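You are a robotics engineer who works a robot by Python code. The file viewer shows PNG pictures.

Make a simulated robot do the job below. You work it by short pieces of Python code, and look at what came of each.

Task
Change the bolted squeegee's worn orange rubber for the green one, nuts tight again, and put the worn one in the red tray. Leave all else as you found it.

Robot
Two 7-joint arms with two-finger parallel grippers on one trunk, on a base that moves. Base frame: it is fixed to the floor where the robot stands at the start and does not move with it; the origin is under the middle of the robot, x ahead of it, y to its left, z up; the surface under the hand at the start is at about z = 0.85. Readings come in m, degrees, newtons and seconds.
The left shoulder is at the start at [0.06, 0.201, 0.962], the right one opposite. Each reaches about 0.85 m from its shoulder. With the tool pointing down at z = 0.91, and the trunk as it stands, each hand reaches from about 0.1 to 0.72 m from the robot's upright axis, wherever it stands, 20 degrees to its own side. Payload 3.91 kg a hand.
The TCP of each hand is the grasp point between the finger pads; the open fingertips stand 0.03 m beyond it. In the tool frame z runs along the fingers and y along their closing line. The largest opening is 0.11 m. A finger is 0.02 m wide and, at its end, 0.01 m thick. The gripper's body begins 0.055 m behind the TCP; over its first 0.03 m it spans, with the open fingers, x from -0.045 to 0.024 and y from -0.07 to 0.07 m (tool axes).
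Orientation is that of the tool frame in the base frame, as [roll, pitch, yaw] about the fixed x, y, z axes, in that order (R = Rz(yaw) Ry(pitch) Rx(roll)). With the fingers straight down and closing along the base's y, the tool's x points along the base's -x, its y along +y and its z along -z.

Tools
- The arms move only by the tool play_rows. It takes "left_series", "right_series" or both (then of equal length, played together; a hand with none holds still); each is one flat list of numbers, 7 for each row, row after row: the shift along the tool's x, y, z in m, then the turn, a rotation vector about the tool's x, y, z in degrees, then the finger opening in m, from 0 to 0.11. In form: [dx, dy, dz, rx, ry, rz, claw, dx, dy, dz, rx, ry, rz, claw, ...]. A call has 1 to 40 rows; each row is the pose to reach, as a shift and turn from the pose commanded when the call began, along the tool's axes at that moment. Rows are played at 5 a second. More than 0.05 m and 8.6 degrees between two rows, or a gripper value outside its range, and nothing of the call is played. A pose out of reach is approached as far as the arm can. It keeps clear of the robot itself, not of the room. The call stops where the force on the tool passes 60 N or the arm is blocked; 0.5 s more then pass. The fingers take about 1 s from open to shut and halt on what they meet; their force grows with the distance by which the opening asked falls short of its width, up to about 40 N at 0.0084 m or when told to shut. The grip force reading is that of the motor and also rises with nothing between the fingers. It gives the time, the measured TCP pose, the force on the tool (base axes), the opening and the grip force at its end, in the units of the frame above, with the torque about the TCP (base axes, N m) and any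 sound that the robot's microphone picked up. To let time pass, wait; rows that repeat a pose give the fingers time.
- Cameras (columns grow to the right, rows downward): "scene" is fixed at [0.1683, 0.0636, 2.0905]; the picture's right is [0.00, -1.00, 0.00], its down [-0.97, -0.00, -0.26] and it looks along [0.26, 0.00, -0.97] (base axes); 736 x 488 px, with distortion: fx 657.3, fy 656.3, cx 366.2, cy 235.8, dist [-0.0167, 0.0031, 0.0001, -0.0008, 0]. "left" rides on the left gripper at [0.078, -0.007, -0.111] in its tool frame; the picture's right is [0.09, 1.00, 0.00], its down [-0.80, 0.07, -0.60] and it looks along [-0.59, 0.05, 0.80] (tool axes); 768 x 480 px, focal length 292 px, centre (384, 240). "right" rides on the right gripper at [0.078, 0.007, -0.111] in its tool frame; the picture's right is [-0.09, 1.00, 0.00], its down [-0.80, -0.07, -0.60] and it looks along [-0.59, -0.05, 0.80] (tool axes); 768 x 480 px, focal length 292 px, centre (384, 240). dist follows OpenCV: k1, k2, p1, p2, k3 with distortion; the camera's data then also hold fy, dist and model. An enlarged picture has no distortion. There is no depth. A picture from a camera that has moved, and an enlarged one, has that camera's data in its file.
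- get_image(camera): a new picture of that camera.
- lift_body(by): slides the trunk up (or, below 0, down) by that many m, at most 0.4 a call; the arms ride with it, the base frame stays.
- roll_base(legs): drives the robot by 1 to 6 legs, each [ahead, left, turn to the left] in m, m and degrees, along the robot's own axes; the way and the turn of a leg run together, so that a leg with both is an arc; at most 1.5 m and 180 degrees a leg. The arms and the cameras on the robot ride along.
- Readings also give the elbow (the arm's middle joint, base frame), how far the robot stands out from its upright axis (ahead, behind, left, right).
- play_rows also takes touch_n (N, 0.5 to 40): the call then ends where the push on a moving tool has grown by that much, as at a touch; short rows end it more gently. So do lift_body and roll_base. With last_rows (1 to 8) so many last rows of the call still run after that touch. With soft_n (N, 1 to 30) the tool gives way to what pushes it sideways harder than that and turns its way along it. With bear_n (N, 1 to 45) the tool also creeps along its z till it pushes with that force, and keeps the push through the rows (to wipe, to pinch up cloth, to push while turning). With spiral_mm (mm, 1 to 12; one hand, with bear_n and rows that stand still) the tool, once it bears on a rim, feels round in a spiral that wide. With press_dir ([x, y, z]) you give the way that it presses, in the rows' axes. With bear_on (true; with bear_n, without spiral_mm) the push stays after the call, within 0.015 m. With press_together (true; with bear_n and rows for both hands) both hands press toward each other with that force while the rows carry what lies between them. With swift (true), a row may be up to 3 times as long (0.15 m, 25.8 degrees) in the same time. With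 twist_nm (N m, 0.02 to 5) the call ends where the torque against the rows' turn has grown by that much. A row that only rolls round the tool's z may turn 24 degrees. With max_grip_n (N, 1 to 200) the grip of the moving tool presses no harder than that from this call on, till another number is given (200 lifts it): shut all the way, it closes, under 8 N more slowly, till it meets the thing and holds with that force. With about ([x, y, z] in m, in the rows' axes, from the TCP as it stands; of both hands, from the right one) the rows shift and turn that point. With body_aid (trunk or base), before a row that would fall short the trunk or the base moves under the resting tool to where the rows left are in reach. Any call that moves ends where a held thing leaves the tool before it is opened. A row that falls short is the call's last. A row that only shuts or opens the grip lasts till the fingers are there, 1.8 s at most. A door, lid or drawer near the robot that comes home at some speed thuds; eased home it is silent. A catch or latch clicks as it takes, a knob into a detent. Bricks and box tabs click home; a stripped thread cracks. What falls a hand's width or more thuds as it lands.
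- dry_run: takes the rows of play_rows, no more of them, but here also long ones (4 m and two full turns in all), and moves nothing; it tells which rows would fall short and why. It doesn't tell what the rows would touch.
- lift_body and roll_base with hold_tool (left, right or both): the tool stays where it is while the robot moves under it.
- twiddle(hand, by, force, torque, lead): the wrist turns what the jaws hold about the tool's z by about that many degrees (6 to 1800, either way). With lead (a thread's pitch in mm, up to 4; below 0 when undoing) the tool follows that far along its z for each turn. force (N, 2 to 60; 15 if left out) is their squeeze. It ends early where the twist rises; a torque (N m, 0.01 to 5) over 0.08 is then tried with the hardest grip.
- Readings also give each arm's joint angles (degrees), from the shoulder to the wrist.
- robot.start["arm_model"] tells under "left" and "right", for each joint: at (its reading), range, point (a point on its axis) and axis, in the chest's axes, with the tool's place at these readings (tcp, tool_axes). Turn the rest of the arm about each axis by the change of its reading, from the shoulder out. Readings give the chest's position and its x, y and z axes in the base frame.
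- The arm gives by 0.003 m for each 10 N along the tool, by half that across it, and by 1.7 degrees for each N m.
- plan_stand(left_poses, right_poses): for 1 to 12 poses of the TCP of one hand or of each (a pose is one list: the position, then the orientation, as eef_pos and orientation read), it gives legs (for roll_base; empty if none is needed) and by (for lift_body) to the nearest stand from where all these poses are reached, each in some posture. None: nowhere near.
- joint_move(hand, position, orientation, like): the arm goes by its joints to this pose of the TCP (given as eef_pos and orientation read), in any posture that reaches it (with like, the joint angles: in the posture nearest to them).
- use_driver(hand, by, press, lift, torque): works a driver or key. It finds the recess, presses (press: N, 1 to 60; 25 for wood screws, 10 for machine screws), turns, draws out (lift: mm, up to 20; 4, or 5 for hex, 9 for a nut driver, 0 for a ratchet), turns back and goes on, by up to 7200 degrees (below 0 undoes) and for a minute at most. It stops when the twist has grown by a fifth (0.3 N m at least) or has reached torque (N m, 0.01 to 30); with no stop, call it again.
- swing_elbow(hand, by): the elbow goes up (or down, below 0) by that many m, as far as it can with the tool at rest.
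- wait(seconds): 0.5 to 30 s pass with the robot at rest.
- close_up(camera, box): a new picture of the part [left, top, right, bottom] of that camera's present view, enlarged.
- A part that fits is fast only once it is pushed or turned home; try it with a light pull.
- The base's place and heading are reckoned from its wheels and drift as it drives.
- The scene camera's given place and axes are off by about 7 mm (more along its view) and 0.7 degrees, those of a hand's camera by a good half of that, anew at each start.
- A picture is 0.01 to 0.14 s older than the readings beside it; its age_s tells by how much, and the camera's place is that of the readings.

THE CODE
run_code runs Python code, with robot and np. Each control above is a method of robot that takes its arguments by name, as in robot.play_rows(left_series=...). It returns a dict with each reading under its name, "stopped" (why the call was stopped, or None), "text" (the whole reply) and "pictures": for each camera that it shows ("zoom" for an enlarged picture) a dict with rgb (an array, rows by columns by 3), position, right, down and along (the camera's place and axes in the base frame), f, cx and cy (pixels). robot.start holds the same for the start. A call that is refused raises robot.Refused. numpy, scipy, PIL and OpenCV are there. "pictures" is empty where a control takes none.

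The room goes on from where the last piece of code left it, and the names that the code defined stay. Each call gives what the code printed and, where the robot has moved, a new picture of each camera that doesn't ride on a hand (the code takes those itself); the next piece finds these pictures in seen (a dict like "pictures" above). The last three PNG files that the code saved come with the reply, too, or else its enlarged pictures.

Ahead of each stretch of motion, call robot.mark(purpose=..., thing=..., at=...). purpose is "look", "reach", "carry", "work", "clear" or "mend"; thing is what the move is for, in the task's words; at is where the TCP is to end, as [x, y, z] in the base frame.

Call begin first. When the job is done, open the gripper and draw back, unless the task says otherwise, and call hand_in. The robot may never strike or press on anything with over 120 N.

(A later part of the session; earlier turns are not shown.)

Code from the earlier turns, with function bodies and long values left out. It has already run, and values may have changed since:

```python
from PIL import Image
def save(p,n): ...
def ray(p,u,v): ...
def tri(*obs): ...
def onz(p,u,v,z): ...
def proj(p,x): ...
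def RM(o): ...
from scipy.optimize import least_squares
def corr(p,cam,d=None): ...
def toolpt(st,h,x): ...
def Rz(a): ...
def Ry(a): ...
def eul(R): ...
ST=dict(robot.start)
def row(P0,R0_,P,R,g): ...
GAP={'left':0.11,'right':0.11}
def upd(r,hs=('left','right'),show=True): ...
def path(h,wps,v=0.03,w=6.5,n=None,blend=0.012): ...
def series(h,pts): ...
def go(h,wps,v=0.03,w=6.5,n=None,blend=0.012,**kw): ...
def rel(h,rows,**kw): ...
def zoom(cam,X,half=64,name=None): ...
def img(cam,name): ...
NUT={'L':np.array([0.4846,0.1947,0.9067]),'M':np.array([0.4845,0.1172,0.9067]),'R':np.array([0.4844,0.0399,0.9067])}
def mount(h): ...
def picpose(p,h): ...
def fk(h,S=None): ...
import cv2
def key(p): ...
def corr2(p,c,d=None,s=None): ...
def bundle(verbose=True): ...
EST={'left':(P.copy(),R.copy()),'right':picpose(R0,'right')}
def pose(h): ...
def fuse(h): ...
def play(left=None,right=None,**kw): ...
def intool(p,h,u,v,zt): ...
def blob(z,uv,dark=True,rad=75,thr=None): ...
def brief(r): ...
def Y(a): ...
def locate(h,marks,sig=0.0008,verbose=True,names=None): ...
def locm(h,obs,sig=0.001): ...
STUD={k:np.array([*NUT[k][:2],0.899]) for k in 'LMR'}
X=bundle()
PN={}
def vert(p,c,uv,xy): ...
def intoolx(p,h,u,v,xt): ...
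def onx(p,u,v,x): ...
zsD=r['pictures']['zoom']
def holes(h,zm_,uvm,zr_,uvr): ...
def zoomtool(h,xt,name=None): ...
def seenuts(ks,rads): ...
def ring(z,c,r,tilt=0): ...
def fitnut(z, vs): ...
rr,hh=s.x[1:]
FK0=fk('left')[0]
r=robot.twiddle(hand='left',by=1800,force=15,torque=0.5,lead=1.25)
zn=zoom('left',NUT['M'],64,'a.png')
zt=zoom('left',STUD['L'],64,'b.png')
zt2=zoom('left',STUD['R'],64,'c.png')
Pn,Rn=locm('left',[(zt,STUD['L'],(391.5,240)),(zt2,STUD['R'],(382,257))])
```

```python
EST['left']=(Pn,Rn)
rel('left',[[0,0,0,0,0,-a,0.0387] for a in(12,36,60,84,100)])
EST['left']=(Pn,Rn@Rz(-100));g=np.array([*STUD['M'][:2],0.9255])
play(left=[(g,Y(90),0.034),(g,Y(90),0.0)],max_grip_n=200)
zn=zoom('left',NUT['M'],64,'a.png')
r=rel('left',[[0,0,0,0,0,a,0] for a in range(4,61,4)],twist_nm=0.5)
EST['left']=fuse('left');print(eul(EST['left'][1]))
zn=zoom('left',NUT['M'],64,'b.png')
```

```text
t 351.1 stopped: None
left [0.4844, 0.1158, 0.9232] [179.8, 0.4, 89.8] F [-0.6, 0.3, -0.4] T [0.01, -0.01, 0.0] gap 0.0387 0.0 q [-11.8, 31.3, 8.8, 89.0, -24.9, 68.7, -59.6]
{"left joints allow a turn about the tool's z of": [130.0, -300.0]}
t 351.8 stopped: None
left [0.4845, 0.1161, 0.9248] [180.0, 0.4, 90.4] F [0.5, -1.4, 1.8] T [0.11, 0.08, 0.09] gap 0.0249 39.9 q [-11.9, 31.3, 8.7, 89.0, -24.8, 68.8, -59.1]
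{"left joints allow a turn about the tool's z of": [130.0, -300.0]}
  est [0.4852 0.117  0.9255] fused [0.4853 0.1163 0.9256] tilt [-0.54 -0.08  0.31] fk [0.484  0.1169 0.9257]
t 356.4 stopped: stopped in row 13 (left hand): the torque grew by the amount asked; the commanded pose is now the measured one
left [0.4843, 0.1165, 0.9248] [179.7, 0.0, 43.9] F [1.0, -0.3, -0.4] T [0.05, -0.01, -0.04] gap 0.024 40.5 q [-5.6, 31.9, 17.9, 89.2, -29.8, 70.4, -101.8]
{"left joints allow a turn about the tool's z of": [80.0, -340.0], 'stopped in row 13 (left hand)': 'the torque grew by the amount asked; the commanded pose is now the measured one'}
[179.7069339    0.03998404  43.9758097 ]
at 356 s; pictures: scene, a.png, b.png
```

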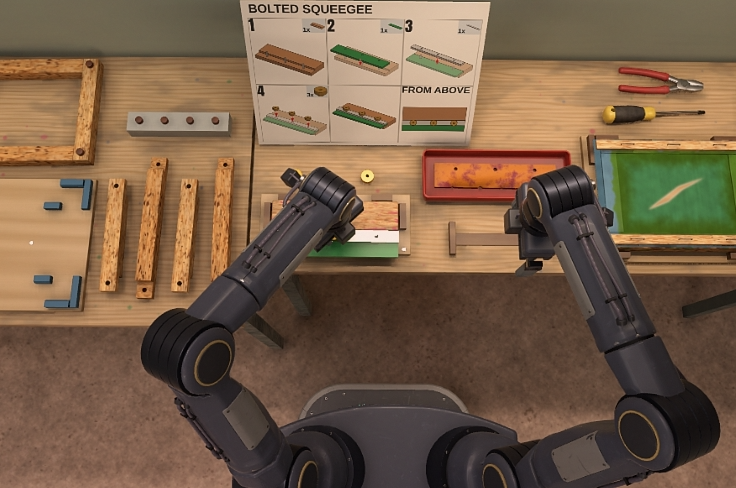

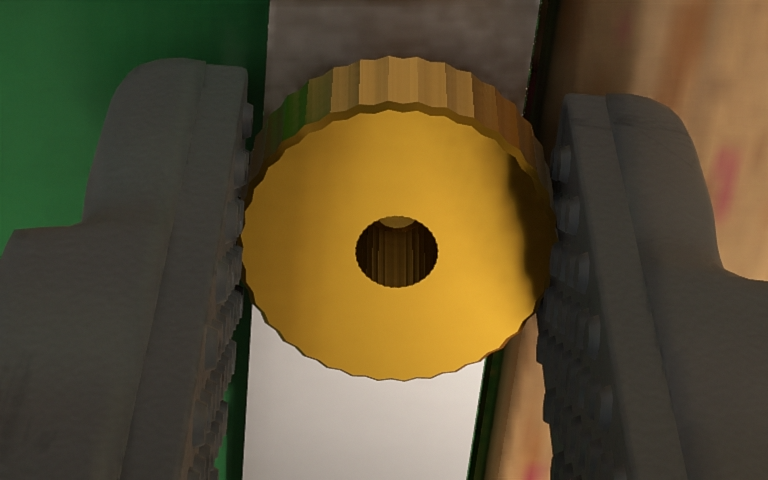

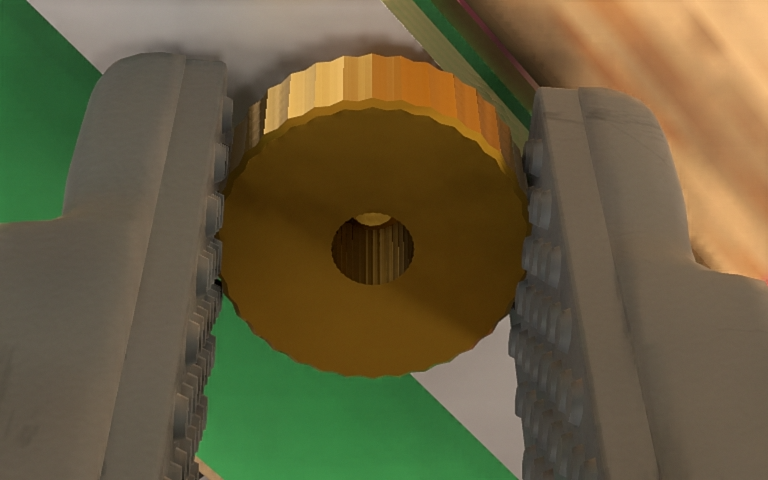

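```python
p0,Rl=EST['left']
robot.mark(purpose='clear',thing='middle nut',at=list(p0+[0,0,0.035]))
play(left=[(p0,Rl,0.04)])
robot.mark(purpose='reach',thing='right nut',at=[*PN['R'][:2],0.8836])
go('left',[(p0+[0,0,0.033],Y(50),0.04),([*PN['R'][:2],0.945],Y(170),0.04),([*PN['R'][:2],0.900],Y(180),0.04)],v=0.022,w=8,blend=0.006)
img('left','a.png');obs=seenuts('RL',(70,85));loc=locm('left',obs)
```

```text
t 357.2 stopped: None
left [0.4842, 0.1162, 0.9253] [179.7, 0.0, 43.9] F [-0.1, 0.1, 0.3] T [0.06, 0.01, 0.0] gap 0.0403 0.0 q [-5.6, 31.9, 17.9, 89.1, -29.7, 70.5, -101.8]
{'left_mean force': [-0.05, 0.48, -0.33], 'right_mean force': [-0.13, -0.08, 0.0], "left joints allow a turn about the tool's z of": [80.0, -340.0]}
  est [0.4845 0.1171 0.9256] fused [0.4845 0.1168 0.9261] tilt [-0.01  0.04  0.02] fk [0.484  0.1175 0.9266]
t 362.5 stopped: None
left [0.6126, 0.0546, 0.9002] [179.8, 0.3, 179.8] F [0.0, 0.8, -0.5] T [0.03, -0.04, 0.01] gap 0.0403 0.1 q [-22.3, 57.2, -8.3, 50.9, -12.7, 78.3, 20.5]
{"left joints allow a turn about the tool's z of": [210.0, -170.0]}
  est [0.6128 0.056  0.9   ] fused [0.613  0.0549 0.9002] tilt [ 0.11 -0.37 -0.03] fk [0.612  0.0563 0.9002]
R [363.7 242.3]
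L [358.7 236. ]
located [0.6128 0.0568 0.901 ] [0.27, 0.28]
at 362 s; pictures: scene, a.png, c.png
```

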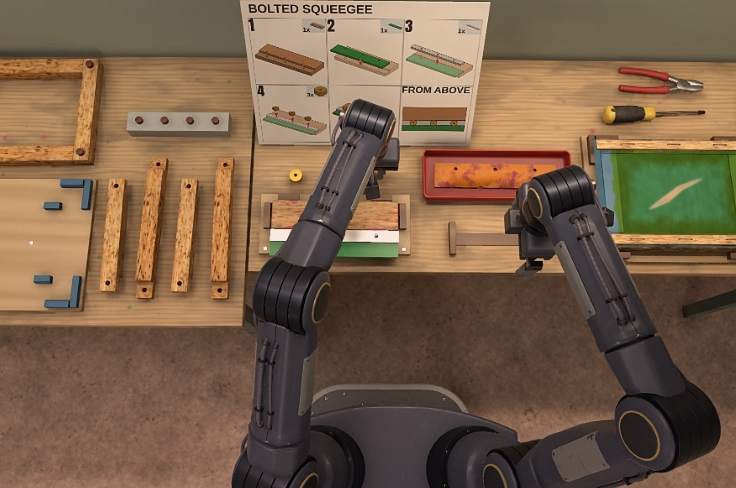

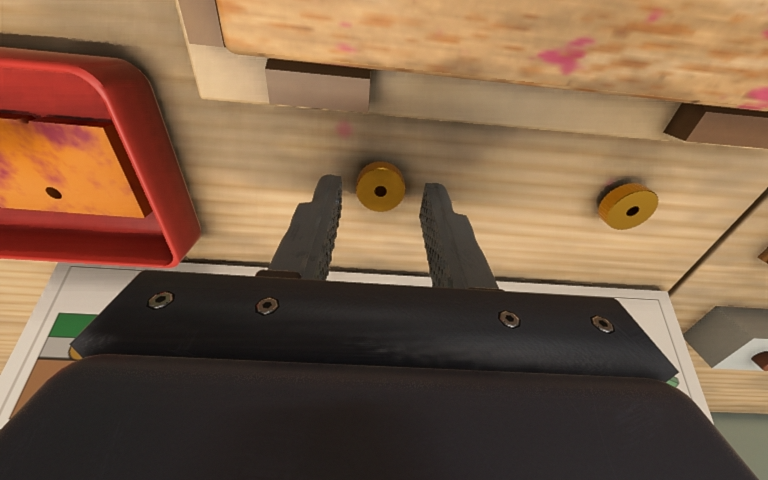

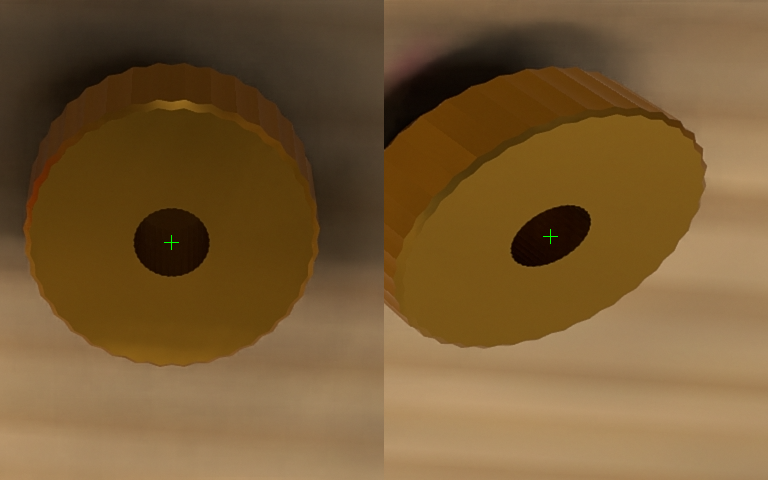

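```python
def studshift(uv0,name=None):
    z=robot.close_up(camera='scene',box=[273,195,395,276])['pictures']['zoom']
    if name: 
        u,v=map(int,uv0);Image.fromarray(np.hstack([q['rgb'][v-30:v+30,u-30:u+30] for q in(zsD,z)])).resize((960,480),Image.BICUBIC).save(name)
    out=[]
    for q in(zsD,z):
        g=q['rgb'].min(2);u,v=map(int,uv0);sub=(g[v-14:v+15,u-14:u+15]>190).astype(np.uint8);n,lab,stt,cen=cv2.connectedComponentsWithStats(sub,connectivity=4);i=lab[14,14]
        out.append(onz(corr(q,'scene'),cen[i][0]+u-14,cen[i][1]+v-14,0.8988));print(i,stt[i],cen[i].round(1))
    return out[1]-out[0]
dR=studshift((624,239),'b.png');print('stud R shift',dR*1000)
EST['left']=(loc[0],Ry(-0.15)@Y(180));g=np.array([*PN['R'][:2],0.8838])
play(left=path('left',[(g,Y(180),0.034)],v=0.009)+[(g,Y(180),0.0)],max_grip_n=20)
obs=seenuts('RL',(70,85));Pg,Rg=locm('left',obs)
nt=intool(obs[0][0],'left',*obs[0][2],Pg[2]-0.8645);print('nut in tool',nt.round(4))
```

```text
1 [  7   7  13  12 122] [12.7 12.9]
2 [  4   7  12  12 117] [ 9.7 12.4]
stud R shift [0.1 0.9 0. ]
t 364.2 stopped: None
left [0.6135, 0.054, 0.882] [-179.7, 0.1, 180.0] F [0.6, 0.4, 1.7] T [0.03, 0.02, 0.01] gap 0.024 18.7 q [-21.7, 58.1, -8.2, 52.0, -12.5, 76.2, 20.6]
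{"left joints allow a turn about the tool's z of": [210.0, -170.0]}
  est [0.6128 0.056  0.8838] fused [0.6137 0.0551 0.8827] tilt [-0.24 -0.09 -0.08] fk [0.6128 0.0558 0.8843]
R [385.3 244.4]
L [365.9 238.4]
located [0.6131 0.0561 0.8847] [0.15, 0.17]
nut in tool [0.0002 0.     0.0202]
at 364 s; pictures: scene, b.png, c.png
```

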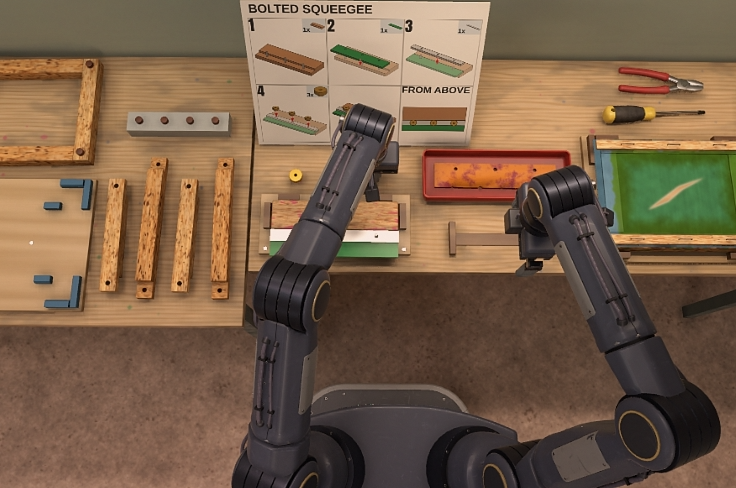

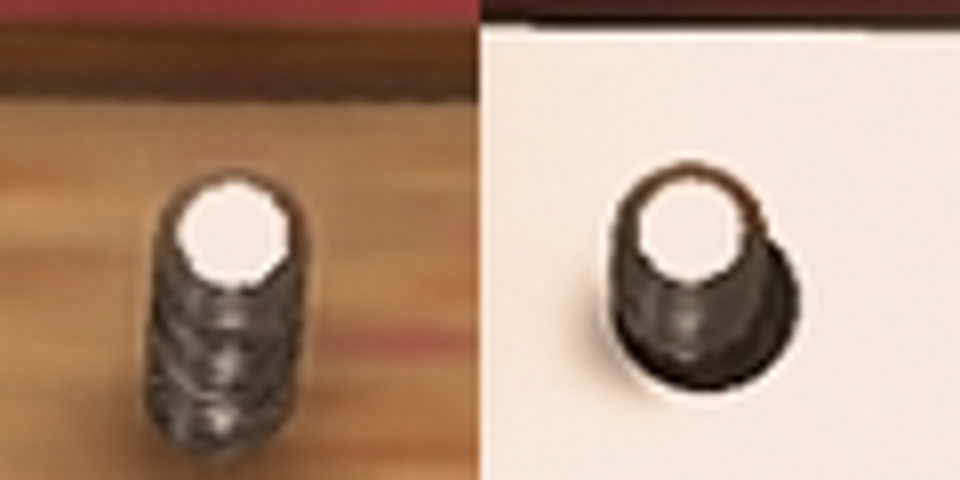

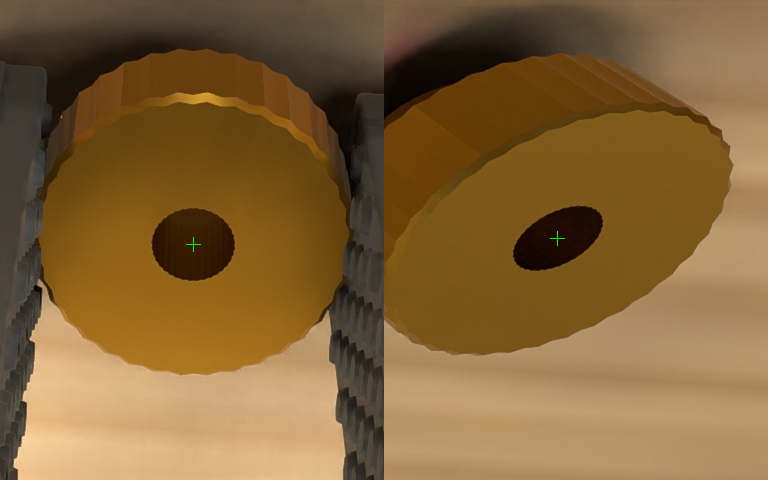

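```python
def nutpose(z,vs,z0,sz=0.0005):
    f=fitnut(z,None);s=least_squares(lambda x:np.r_[f(x,rr,hh)-vs,(x[1]-z0)/sz],[0,z0,0],x_scale=[1e-3,1e-3,1]);print('nut x,z,tilt',s.x.round(4),s.fun.round(1))
    top=np.array([s.x[0],0,s.x[1]]);return top,top+Ry(s.x[2])@[0,0,0.015]
rr,hh=0.0129,0.00858
nt,nb=nutpose(obs[0][0],[49,93,244.4,375],0.0198)
assert 0.022<ST['left_finger_gap']<0.027
STUD0={k:v.copy() for k,v in STUD.items()}
STUD['R']=STUD0['R']+dR
EST['left']=(Pg,Y(180));tg=STUD['R'][:2]-(Y(180)@nt)[:2]
robot.mark(purpose='carry',thing='right nut',at=[*tg,0.931])
go('left',[(Pg+[0,0,0.06],Y(180),0),([*tg,0.962],Y(180),0),([*tg,0.940],Y(180),0)],v=0.022,blend=0.007)
def screws():
    obs=[];tiles=[]
    for k in('scrR','scrL'):
        z=zoom('left',X[k],64);uv=blob(z,proj(corr(z,'left'),X[k]),False,70);obs.append((z,X[k],uv))
        t=z['rgb'].copy();cv2.drawMarker(t,(int(uv[0]),int(uv[1])),(255,0,0),cv2.MARKER_CROSS,14,1);tiles.append(t);print(k,np.round(uv,1))
    Image.fromarray(np.hstack(tiles)).save('c.png');return obs
zn=zoomtool('left',nt,'a.png');img('left','b.png');obs=screws()
```

```text
nut x,z,tilt [ 0.0003  0.0198 -0.117 ] [-0.  -0.1  0.3 -0.1  0.1]
t 367.4 stopped: None
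left [0.4851, 0.0404, 0.9378] [-179.7, 0.1, 180.0] F [0.0, -0.1, 0.4] T [-0.04, 0.0, 0.02] gap 0.0239 18.8 q [-32.3, 37.0, -8.4, 82.3, -13.8, 70.0, 31.0]
{"left joints allow a turn about the tool's z of": [230.0, -190.0]}
  est [0.4856 0.0401 0.94  ] fused [0.4858 0.0397 0.9375] tilt [-0.17 -0.19 -0.09] fk [0.4857 0.0401 0.9388]
scrR [377.4 239.3]
scrL [489.1 221.6]
at 367 s; pictures: scene, a.png, b.png, c.png
```

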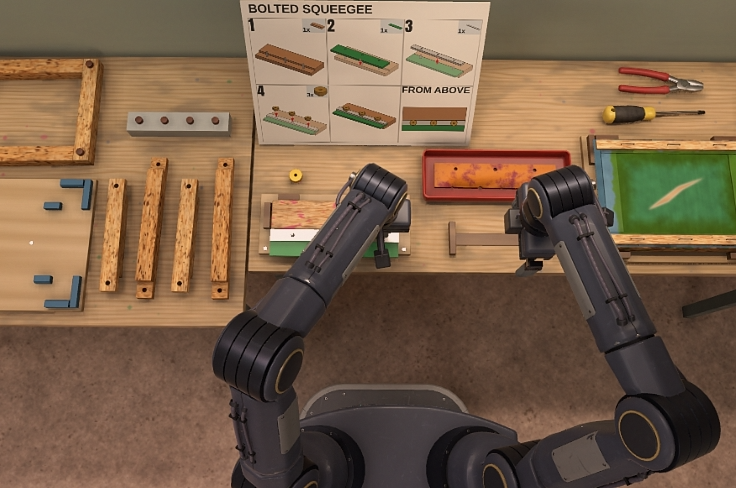

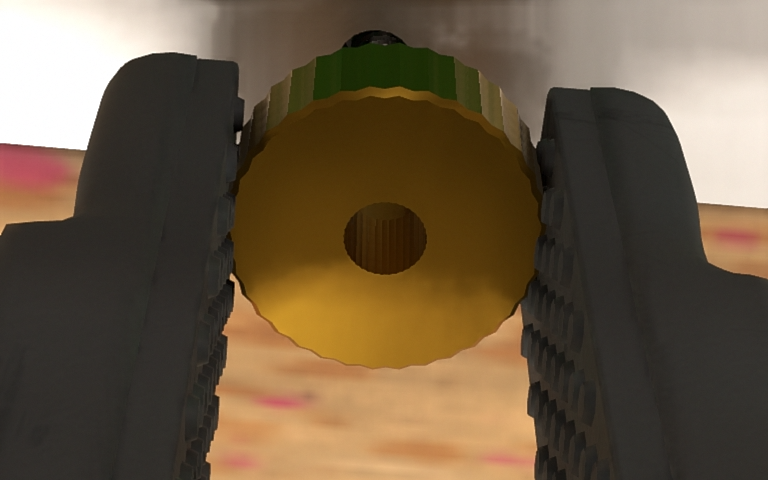

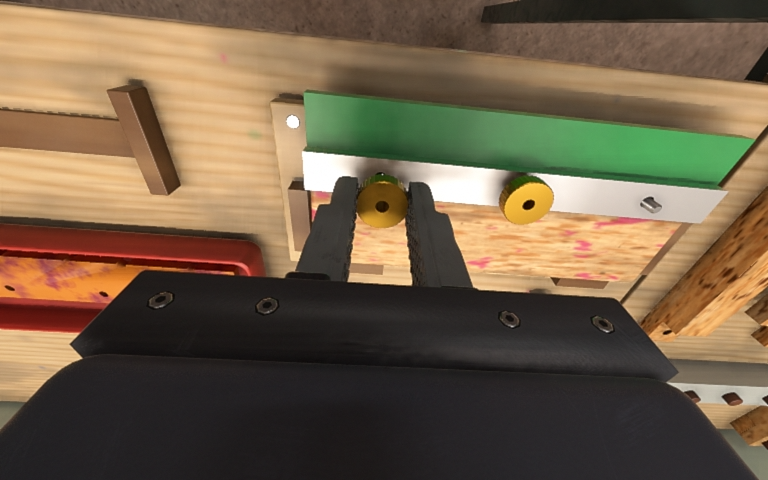

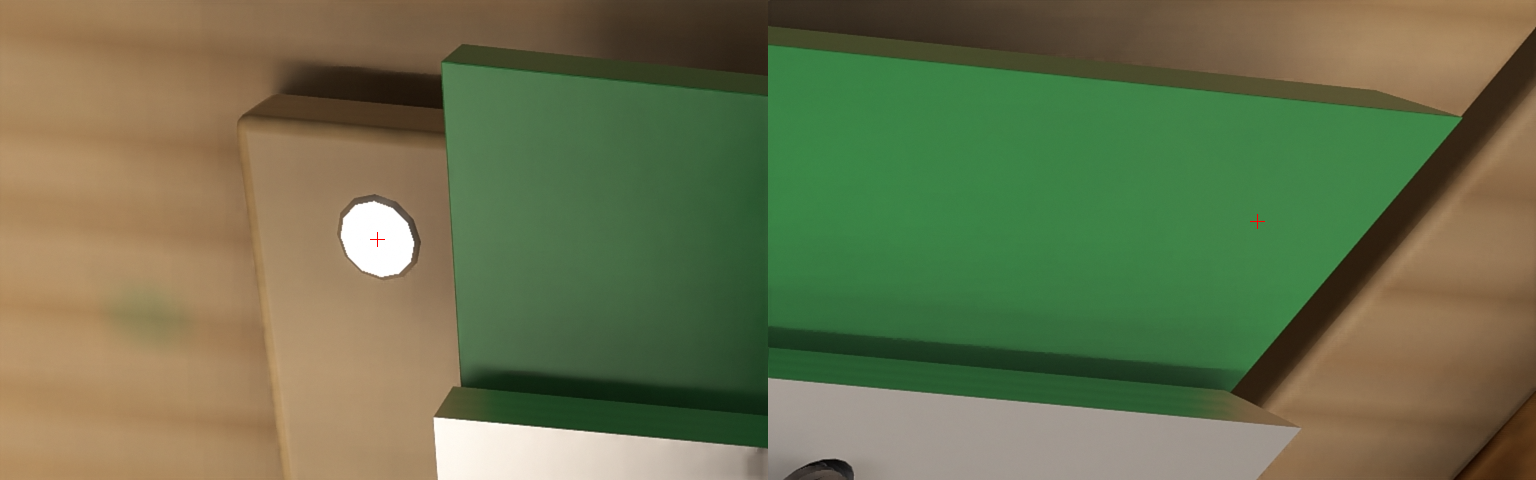

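```python
dL=studshift((117,235),'c.png');print('stud L shift',dL*1000)
STUD['L']=STUD0['L']+dL;STUD['M']=STUD0['M']+(dL+dR)/2
zt=zoom('left',STUD['L'],64,'a.png');zm=zoom('left',NUT['M'],64,'b.png');uvm=blob(zm,(384,240),True,80);print(uvm)
```

```text
1 [  9   8  12  13 116] [14.6 13.9]
2 [  6   4  12  12 115] [11.7  9.7]
stud L shift [1.4 1.  0. ]
(364.5810140652387, 239.5371937924843)
at 367 s; pictures: c.png, a.png, b.png
```

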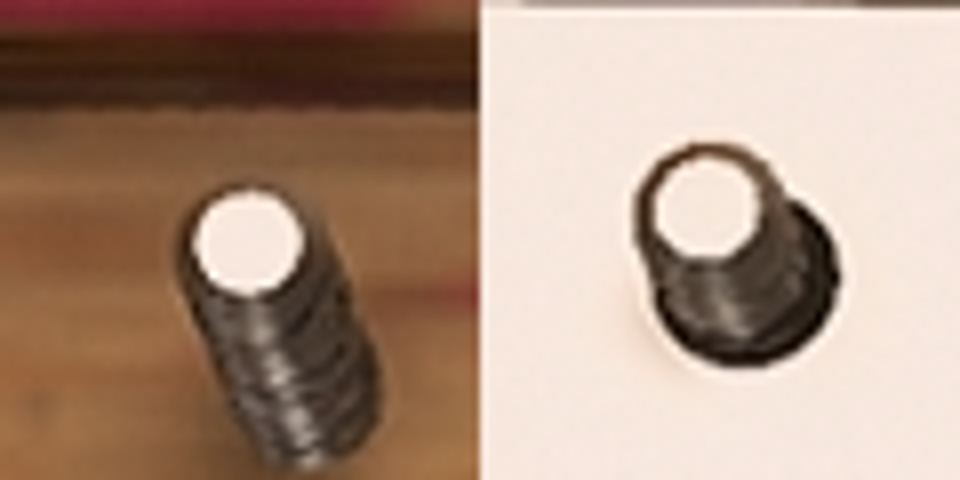

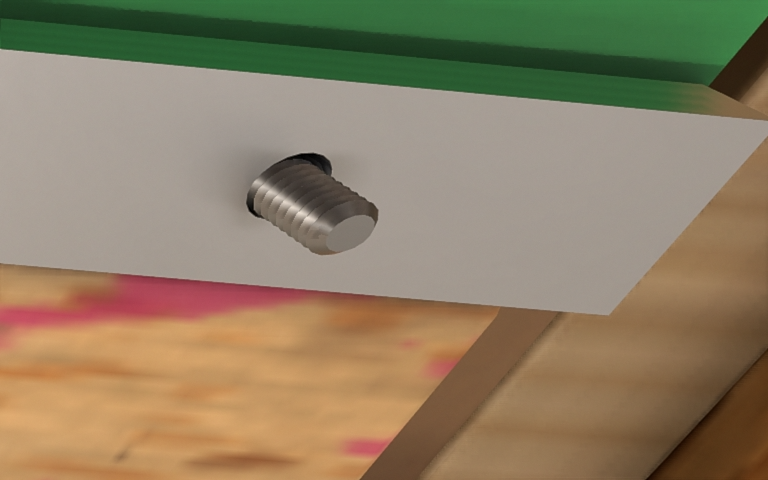

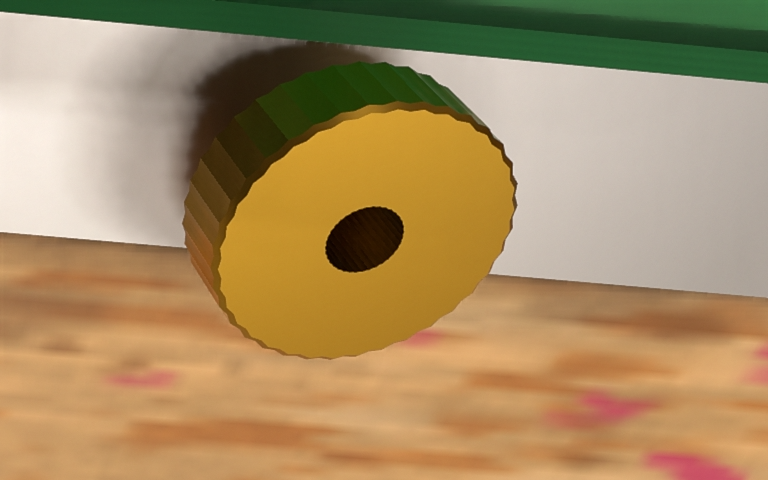

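```python
Pn,Rn=locm('left',[obs[0],(zt,STUD['L'],(350,233))])
print('middle nut top',vert(zm,'left',uvm,STUD['M'][:2]))
nt,nb=nutpose(zn,[43,87,238.5,369],0.0198)
print('nut bottom - stud',((Pn+Rn@nb-STUD['R'])*1000).round(2))
EST['left']=(Pn,Y(180));b=STUD['R']-Rn@nb
assert np.linalg.norm(b[:2]-Pn[:2])<0.002
r=play(left=[(b+[0,0,d],Y(180),0) for d in(0.003,0.0015,0.0,-0.001,-0.002,-0.003,-0.004,-0.005,-0.006)],touch_n=3)
zn=zoomtool('left',nt,'a.png')
def loc_R():
    z=zoom('left',X['scrR'],64);o=[(z,X['scrR'],blob(z,proj(corr(z,'left'),X['scrR']),False,70))]
    z=zoom('left',NM,64);o.append((z,NM,blob(z,proj(corr(z,'left'),NM),True,80)));return locm('left',o)
NM=vert(zm,'left',uvm,STUD['M'][:2])
Pn,Rn=loc_R();print('nut bottom - stud',((Pn+Rn@nb-STUD['R'])*1000).round(2))
```

```text
located [0.486  0.0404 0.9394] [0.1, 0.11]
middle nut top [0.4859 0.118  0.906 ]
nut x,z,tilt [ 0.0004  0.0198 -0.097 ] [-0.1 -0.1  0.2 -0.1  0.1]
nut bottom - stud [0.59 0.14 5.72]
t 369.4 stopped: stopped in row 8 (left hand): the force on the tool changed by as much as was asked; the commanded pose now lies on the row's line, as far along as the tool got
left [0.4857, 0.0376, 0.9294] [-179.7, 0.1, 180.0] F [1.3, -1.8, -1.0] T [-0.04, -0.01, 0.01] gap 0.0239 19.0 q [-32.1, 37.5, -8.4, 83.2, -13.8, 68.5, 31.1]
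{"left joints allow a turn about the tool's z of": [230.0, -190.0], 'stopped in row 8 (left hand)': "the force on the tool changed by as much as was asked; the commanded pose now lies on the row's line, as far along as the tool got"}
  est [0.4851 0.0377 0.9295] fused [0.4851 0.0377 0.9295] tilt [-0.23 -0.17  0.03] fk [0.4854 0.0387 0.9301]
located [0.4854 0.0398 0.9308] [0.03, 0.06]
nut bottom - stud [-0.03 -0.49 -2.78]
at 369 s; pictures: scene, a.png
```

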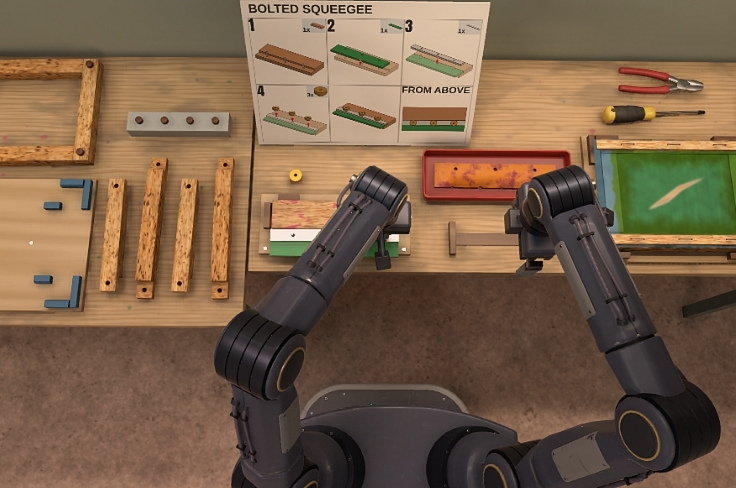

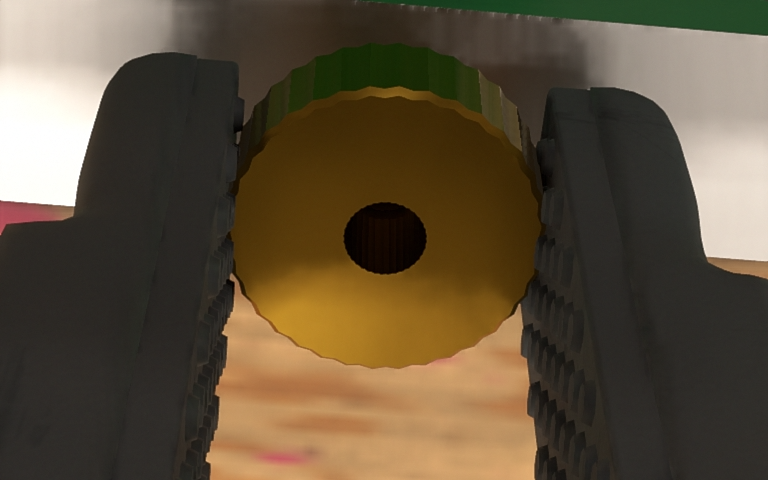

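```python
robot.mark(purpose='work',thing='right nut',at=[*STUD['R'][:2],0.9255])
FK0=fk('left')[0]
angs=[8,24]+list(range(46,201,22))+[210]
r=rel('left',[[0,0,0,0,0,a,0] for a in angs],bear_n=4,twist_nm=0.3,about=[0.0003,0,0.0],max_grip_n=200)
print(fk('left')[0]-FK0);assert not r['stopped']
r=robot.twiddle(hand='left',by=1620,force=15,torque=0.45,lead=1.1);brief(r)
EST['left']=fuse('left');GAP['left']=ST['left_finger_gap'];print(EST['left'][0].round(4),eul(EST['left'][1]).round(2),fk('left')[0]-FK0)
zn=zoom('left',NUT['R'],64,'a.png');img('left','b.png');zt=zoom('left',STUD['L'],64,'c.png')
```

```text
t 372.2 stopped: None
left [0.4846, 0.0383, 0.929] [180.0, 0.1, -29.8] F [0.4, 0.6, 2.9] T [-0.02, 0.01, 0.03] gap 0.0239 38.6 q [-4.5, 42.0, 35.3, 83.3, -40.2, 77.8, -160.3]
{"left joints allow a turn about the tool's z of": [20.0, -360.0]}
[-0.00163046  0.00047272 -0.00136951]
t: 429.2
left_eef_pos: [0.4835, 0.0389, 0.9266]
left_orientation: [-179.3, 0.2, -31.0]
left_force: [0.1, -0.5, 0.3]
left_mean force: [-0.2, 0.37, 0.33]
left_torque: [0.0, -0.01, -0.01]
left_finger_gap: 0.038
left_grip_force: 0.1
left_joint angles: [-5.1, 41.8, 34.6, 83.9, -40.6, 77.3, -161.0]
left_elbow: [0.2833, 0.2682, 1.1998]
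fingers rolled: 1260.0
strokes: 8
[0.484 0.039 0.927] [-179.23    0.1   -31.07] [-0.0022988   0.00027381 -0.00341976]
at 429 s; pictures: scene, a.png, b.png, c.png
```

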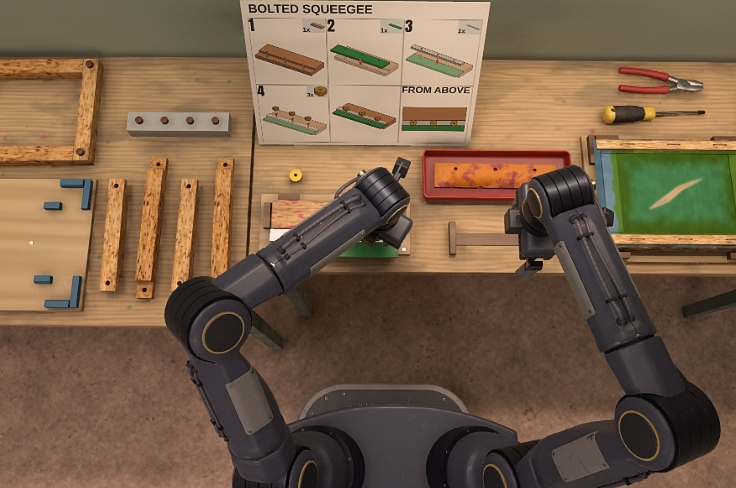

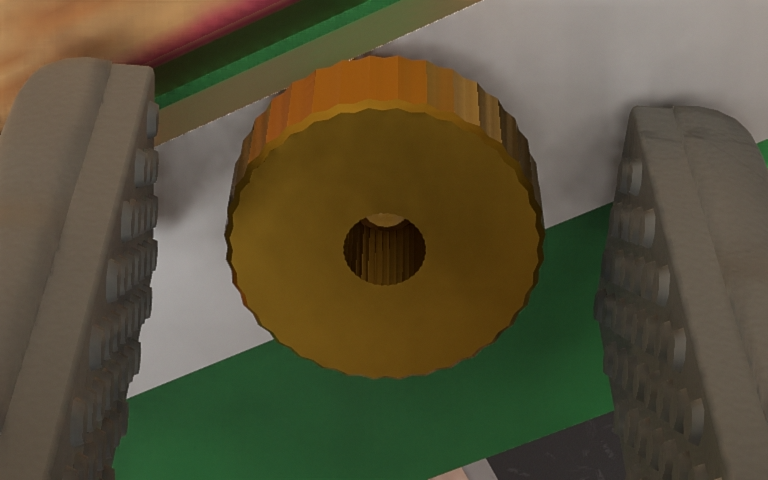

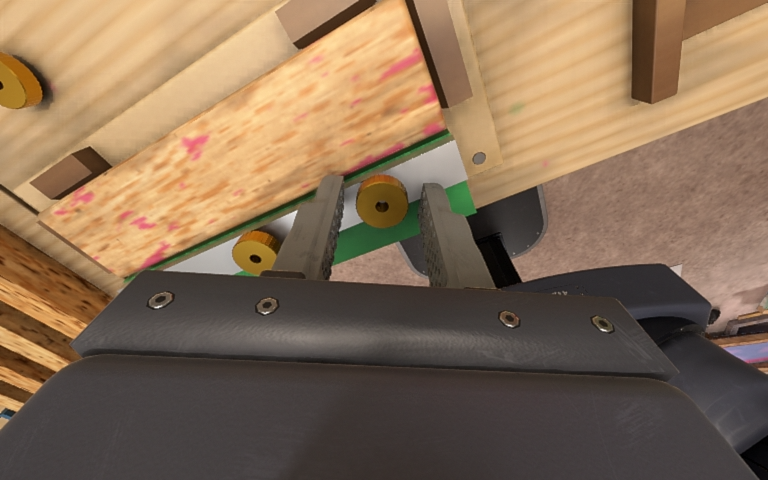

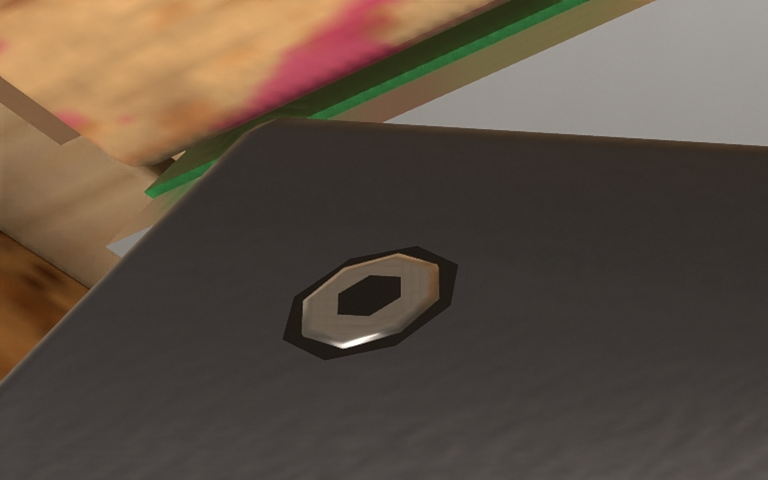

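```python
print(intool(zn,'left',384.5,249,0.020).round(4))
Pn,Rn=EST['left']
rel('left',[[0,0,0,0,0,-a,0.038] for a in(12,36,60,84,108,132,156,170)])
EST['left']=fuse('left');Pn,Rn=EST['left'];print(eul(Rn))
zn=zoomtool('left',[0,0,0.02],'a.png');uv=blob(zn,(384,243),True,62);e=intool(zn,'left',*uv,0.0202);print(uv,e.round(4))
```

```text
[ 0.0004 -0.0001  0.02  ]
t 431.3 stopped: None
left [0.4853, 0.0378, 0.9263] [179.2, -0.2, 139.5] F [-0.1, 0.7, 0.8] T [0.02, -0.03, 0.02] gap 0.038 0.1 q [-27.3, 37.5, -0.4, 83.7, -19.7, 69.2, -4.8]
{"left joints allow a turn about the tool's z of": [190.0, -230.0]}
[179.22448739   0.0140368  139.55237829]
(389.6776181798692, 234.10424482795582) [0.0006 0.0003 0.0202]
at 431 s; pictures: scene, a.png
```

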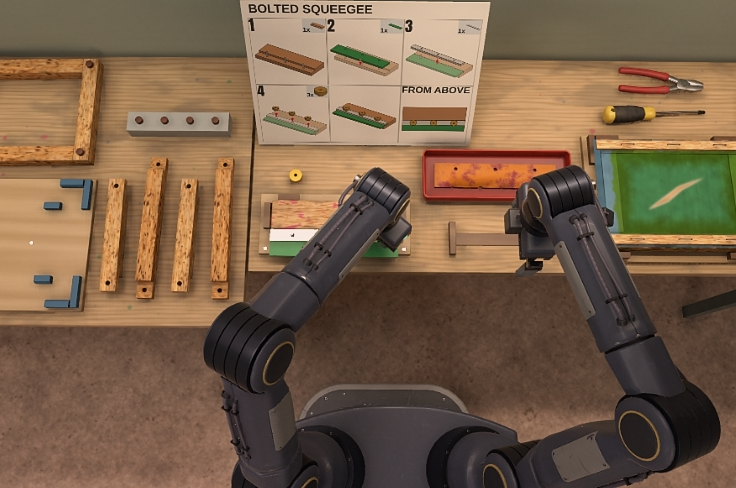

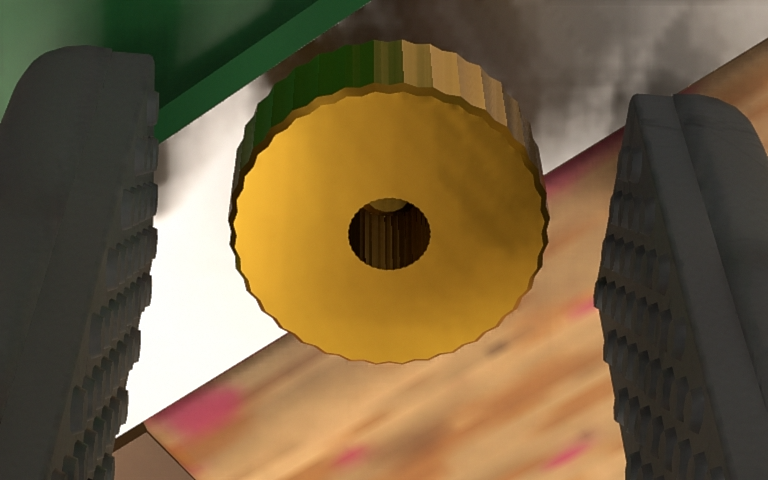

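```python
def tighten(e,amax=165):
    Pn,Rn=EST['left'];Rv=Y(eul(Rn)[2]);g=Pn+Rn@e+[0,0,0.0192]
    play(left=[(g,Rv,0.033),(g,Rv,0.0)],max_grip_n=200)
    zoomtool('left',[0,0,0.0192],'a.png');y0=eul(fuse('left')[1])[2]
    r=rel('left',[[0,0,0,0,0,a,0] for a in range(5,amax+1,5)],twist_nm=0.5)
    EST['left']=fuse('left');print('turned',y0-eul(EST['left'][1])[2])
    zoomtool('left',[0,0,0.0192],'b.png');return r
r=tighten(e)
```

```text
t 432.2 stopped: None
left [0.4833, 0.0402, 0.924] [-179.8, -0.1, 139.2] F [-0.6, 2.0, 1.8] T [-0.02, 0.1, 0.03] gap 0.0248 40.6 q [-26.6, 37.3, -0.1, 83.8, -19.1, 69.3, -5.7]
{"left joints allow a turn about the tool's z of": [190.0, -230.0]}
  est [0.485  0.0392 0.9259] fused [0.4834 0.0398 0.9257] tilt [ 0.01  0.16 -0.35] fk [0.4831 0.0407 0.9268]
t 435.4 stopped: stopped in row 8 (left hand): the torque grew by the amount asked; the commanded pose is now the measured one
left [0.484, 0.0381, 0.9252] [-179.9, -0.2, 106.4] F [-0.2, 0.6, 0.1] T [0.05, -0.05, -0.12] gap 0.0239 40.3 q [-22.1, 37.6, 7.0, 83.7, -23.4, 70.4, -35.4]
{"left joints allow a turn about the tool's z of": [150.0, -260.0], 'stopped in row 8 (left hand)': 'the torque grew by the amount asked; the commanded pose is now the measured one'}
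turned 32.86810488405082
at 435 s; pictures: scene, a.png, b.png
```

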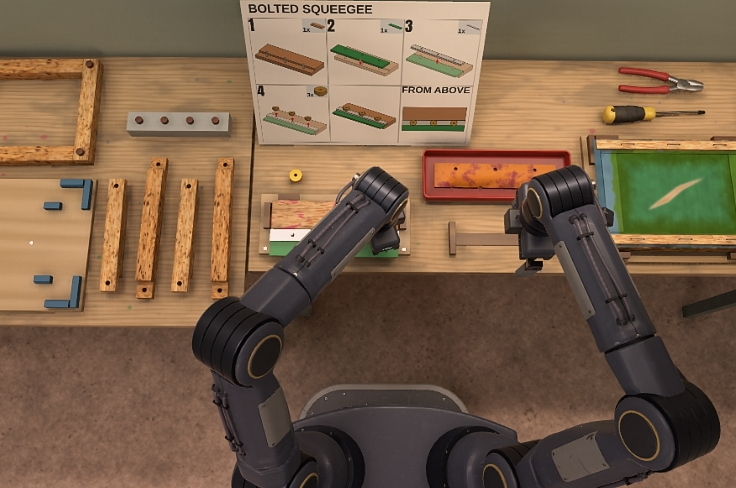

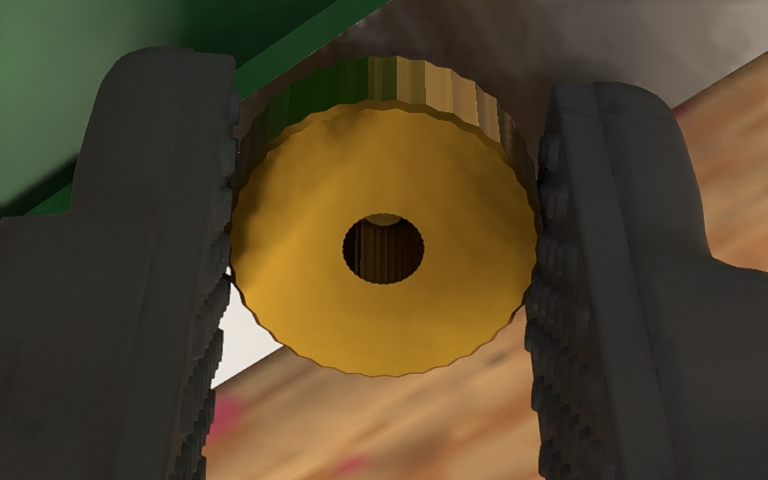

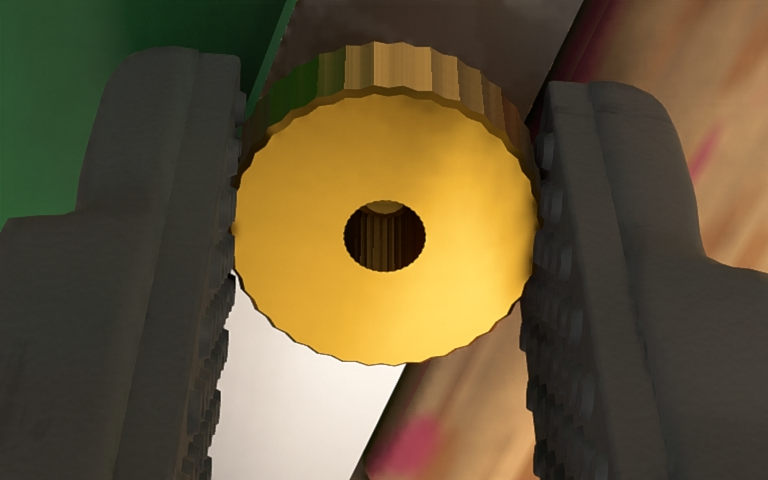

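```python
p0,Rl=EST['left']
robot.mark(purpose='clear',thing='right nut',at=list(p0+[0,0,0.035]))
play(left=[(p0,Rl,0.04)])
dL=studshift((117,233),'b.png');print('stud L shift',dL*1000);STUD['L']=STUD0['L']+dL
robot.mark(purpose='reach',thing='left nut',at=[*PN['L'][:2],0.8836])
go('left',[(p0+[0,0,0.036],Y(110),0.04),([0.60,0.18,0.955],Y(175),0.04),([*PN['L'][:2],0.93],Y(180),0.04),([*PN['L'][:2],0.900],Y(180),0.04)],v=0.025,w=8,blend=0.006)
img('left','a.png');obs=seenuts('L',(70,));loc=locm('left',obs)
```

```text
t 436.2 stopped: None
left [0.4838, 0.0379, 0.925] [-179.8, -0.2, 106.4] F [0.2, 0.5, 1.1] T [0.0, 0.01, -0.01] gap 0.0398 0.0 q [-22.1, 37.7, 7.0, 83.6, -23.4, 70.5, -35.4]
{'left_mean force': [-0.08, 0.68, -0.36], 'right_mean force': [0.19, -0.34, -0.13], "left joints allow a turn about the tool's z of": [150.0, -260.0]}
  est [0.4844 0.0382 0.9255] fused [0.4842 0.038  0.9253] tilt [ 0.02  0.06 -0.01] fk [0.4836 0.039  0.9263]
1 [  9  10  12  13 116] [14.6 15.9]
2 [  5   6  13  12 119] [11.2 11.6]
stud L shift [1.4 1.1 0. ]
t 439.9 stopped: None
left [0.6129, 0.1972, 0.9011] [-180.0, -0.3, -179.7] F [0.6, -0.6, -0.2] T [0.03, 0.0, 0.01] gap 0.0398 0.0 q [-10.2, 49.0, -9.7, 57.1, -13.0, 76.1, 7.3]
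{"left joints allow a turn about the tool's z of": [190.0, -190.0]}
  est [0.614  0.1959 0.9   ] fused [0.6127 0.1975 0.9009] tilt [0.02 0.27 0.27] fk [0.6124 0.1977 0.9014]
L [384.8 230.9]
located [0.6136 0.198  0.9006] [0.03]
at 440 s; pictures: scene, b.png, a.png, c.png
```

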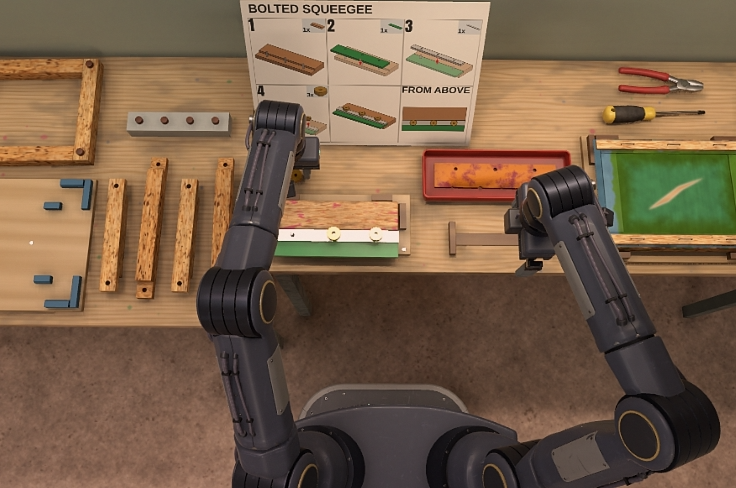

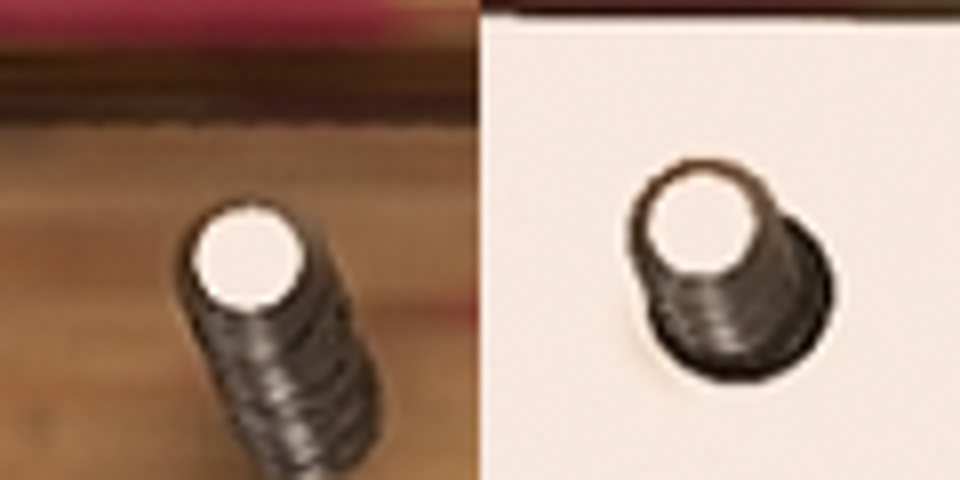

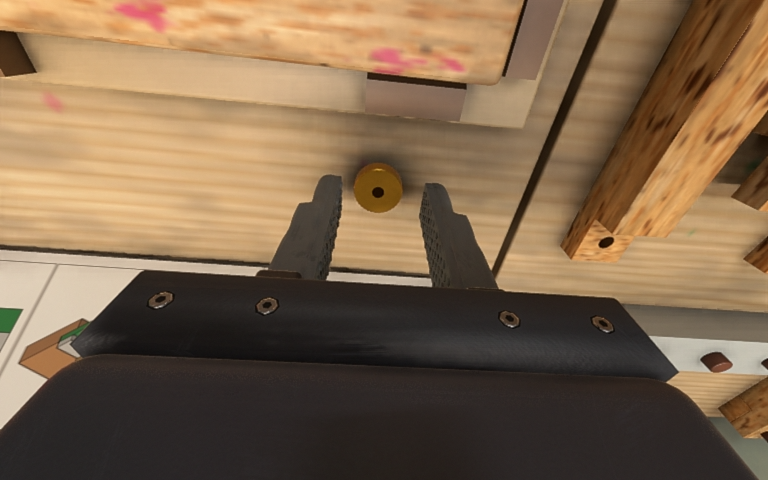

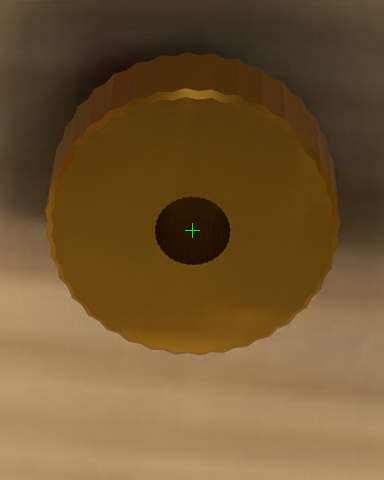

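```python
t_,_=nutpose(obs[0][0],[52,88,231,354],0.036,0.001)
EST['left']=(loc[0],Y(180));g=np.array([*PN['L'][:2],0.8838])
play(left=path('left',[(g,Y(180),0.034)],v=0.009)+[(g,Y(180),0.0)],max_grip_n=20)
obs=seenuts('L',(65,));Pg,Rg=locm('left',obs)
nt=intool(obs[0][0],'left',*obs[0][2],Pg[2]-0.8645);print('nut in tool',nt.round(4))
assert 0.022<ST['left_finger_gap']<0.027 and np.abs(nt[:2]).max()<0.002
EST['left']=(Pg,Y(180));tg=STUD['L'][:2]-(Y(180)@nt)[:2]
robot.mark(purpose='carry',thing='left nut',at=[*tg,0.931])
go('left',[(Pg+[0,0,0.06],Y(180),0),([*tg,0.962],Y(180),0),([*tg,0.940],Y(180),0)],v=0.022,blend=0.007)
zn=zoomtool('left',nt,'a.png')
def loc_L():
    z=zoom('left',X['scrL'],64,'b.png');o=[(z,X['scrL'],blob(z,proj(corr(z,'left'),X['scrL']),False,70))]
    z=zoom('left',NM,64,'c.png');o.append((z,NM,blob(z,proj(corr(z,'left'),NM),True,80)));print([np.round(a[2],1) for a in o]);return locm('left',o)
Pn,Rn=loc_L()
```

```text
nut x,z,tilt [-0.0004  0.0361 -0.2764] [-0.2  0.3 -0.5  0.3  0.1]
t 441.7 stopped: None
left [0.6129, 0.1954, 0.8804] [-180.0, -0.1, -179.7] F [0.1, 0.6, -0.4] T [-0.02, -0.06, 0.0] gap 0.0251 18.2 q [-9.9, 49.8, -9.8, 59.0, -13.1, 73.2, 7.7]
{"left joints allow a turn about the tool's z of": [190.0, -190.0]}
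  est [0.614  0.1959 0.8838] fused [0.613  0.1949 0.8823] tilt [-0.1  -0.02  0.31] fk [0.6123 0.1962 0.8834]
L [366.1 246.5]
located [0.6133 0.1959 0.883 ] [0.01]
nut in tool [-0.0007 -0.      0.0185]
t 444.8 stopped: None
left [0.4847, 0.1951, 0.9391] [-180.0, -0.1, -179.7] F [0.4, 0.2, -0.4] T [-0.02, -0.01, -0.05] gap 0.0251 17.3 q [-17.2, 25.9, -10.8, 89.3, -16.2, 68.6, 14.1]
{"left joints allow a turn about the tool's z of": [200.0, -220.0]}
  est [0.486 0.196 0.94 ] fused [0.4855 0.1949 0.9397] tilt [-0.03  0.07  0.27] fk [0.4844 0.1951 0.9404]
[array([375. , 247.6]), array([377.6, 237. ])]
located [0.486  0.1953 0.9401] [0.31, 0.32]
at 445 s; pictures: scene, a.png, b.png, c.png
```

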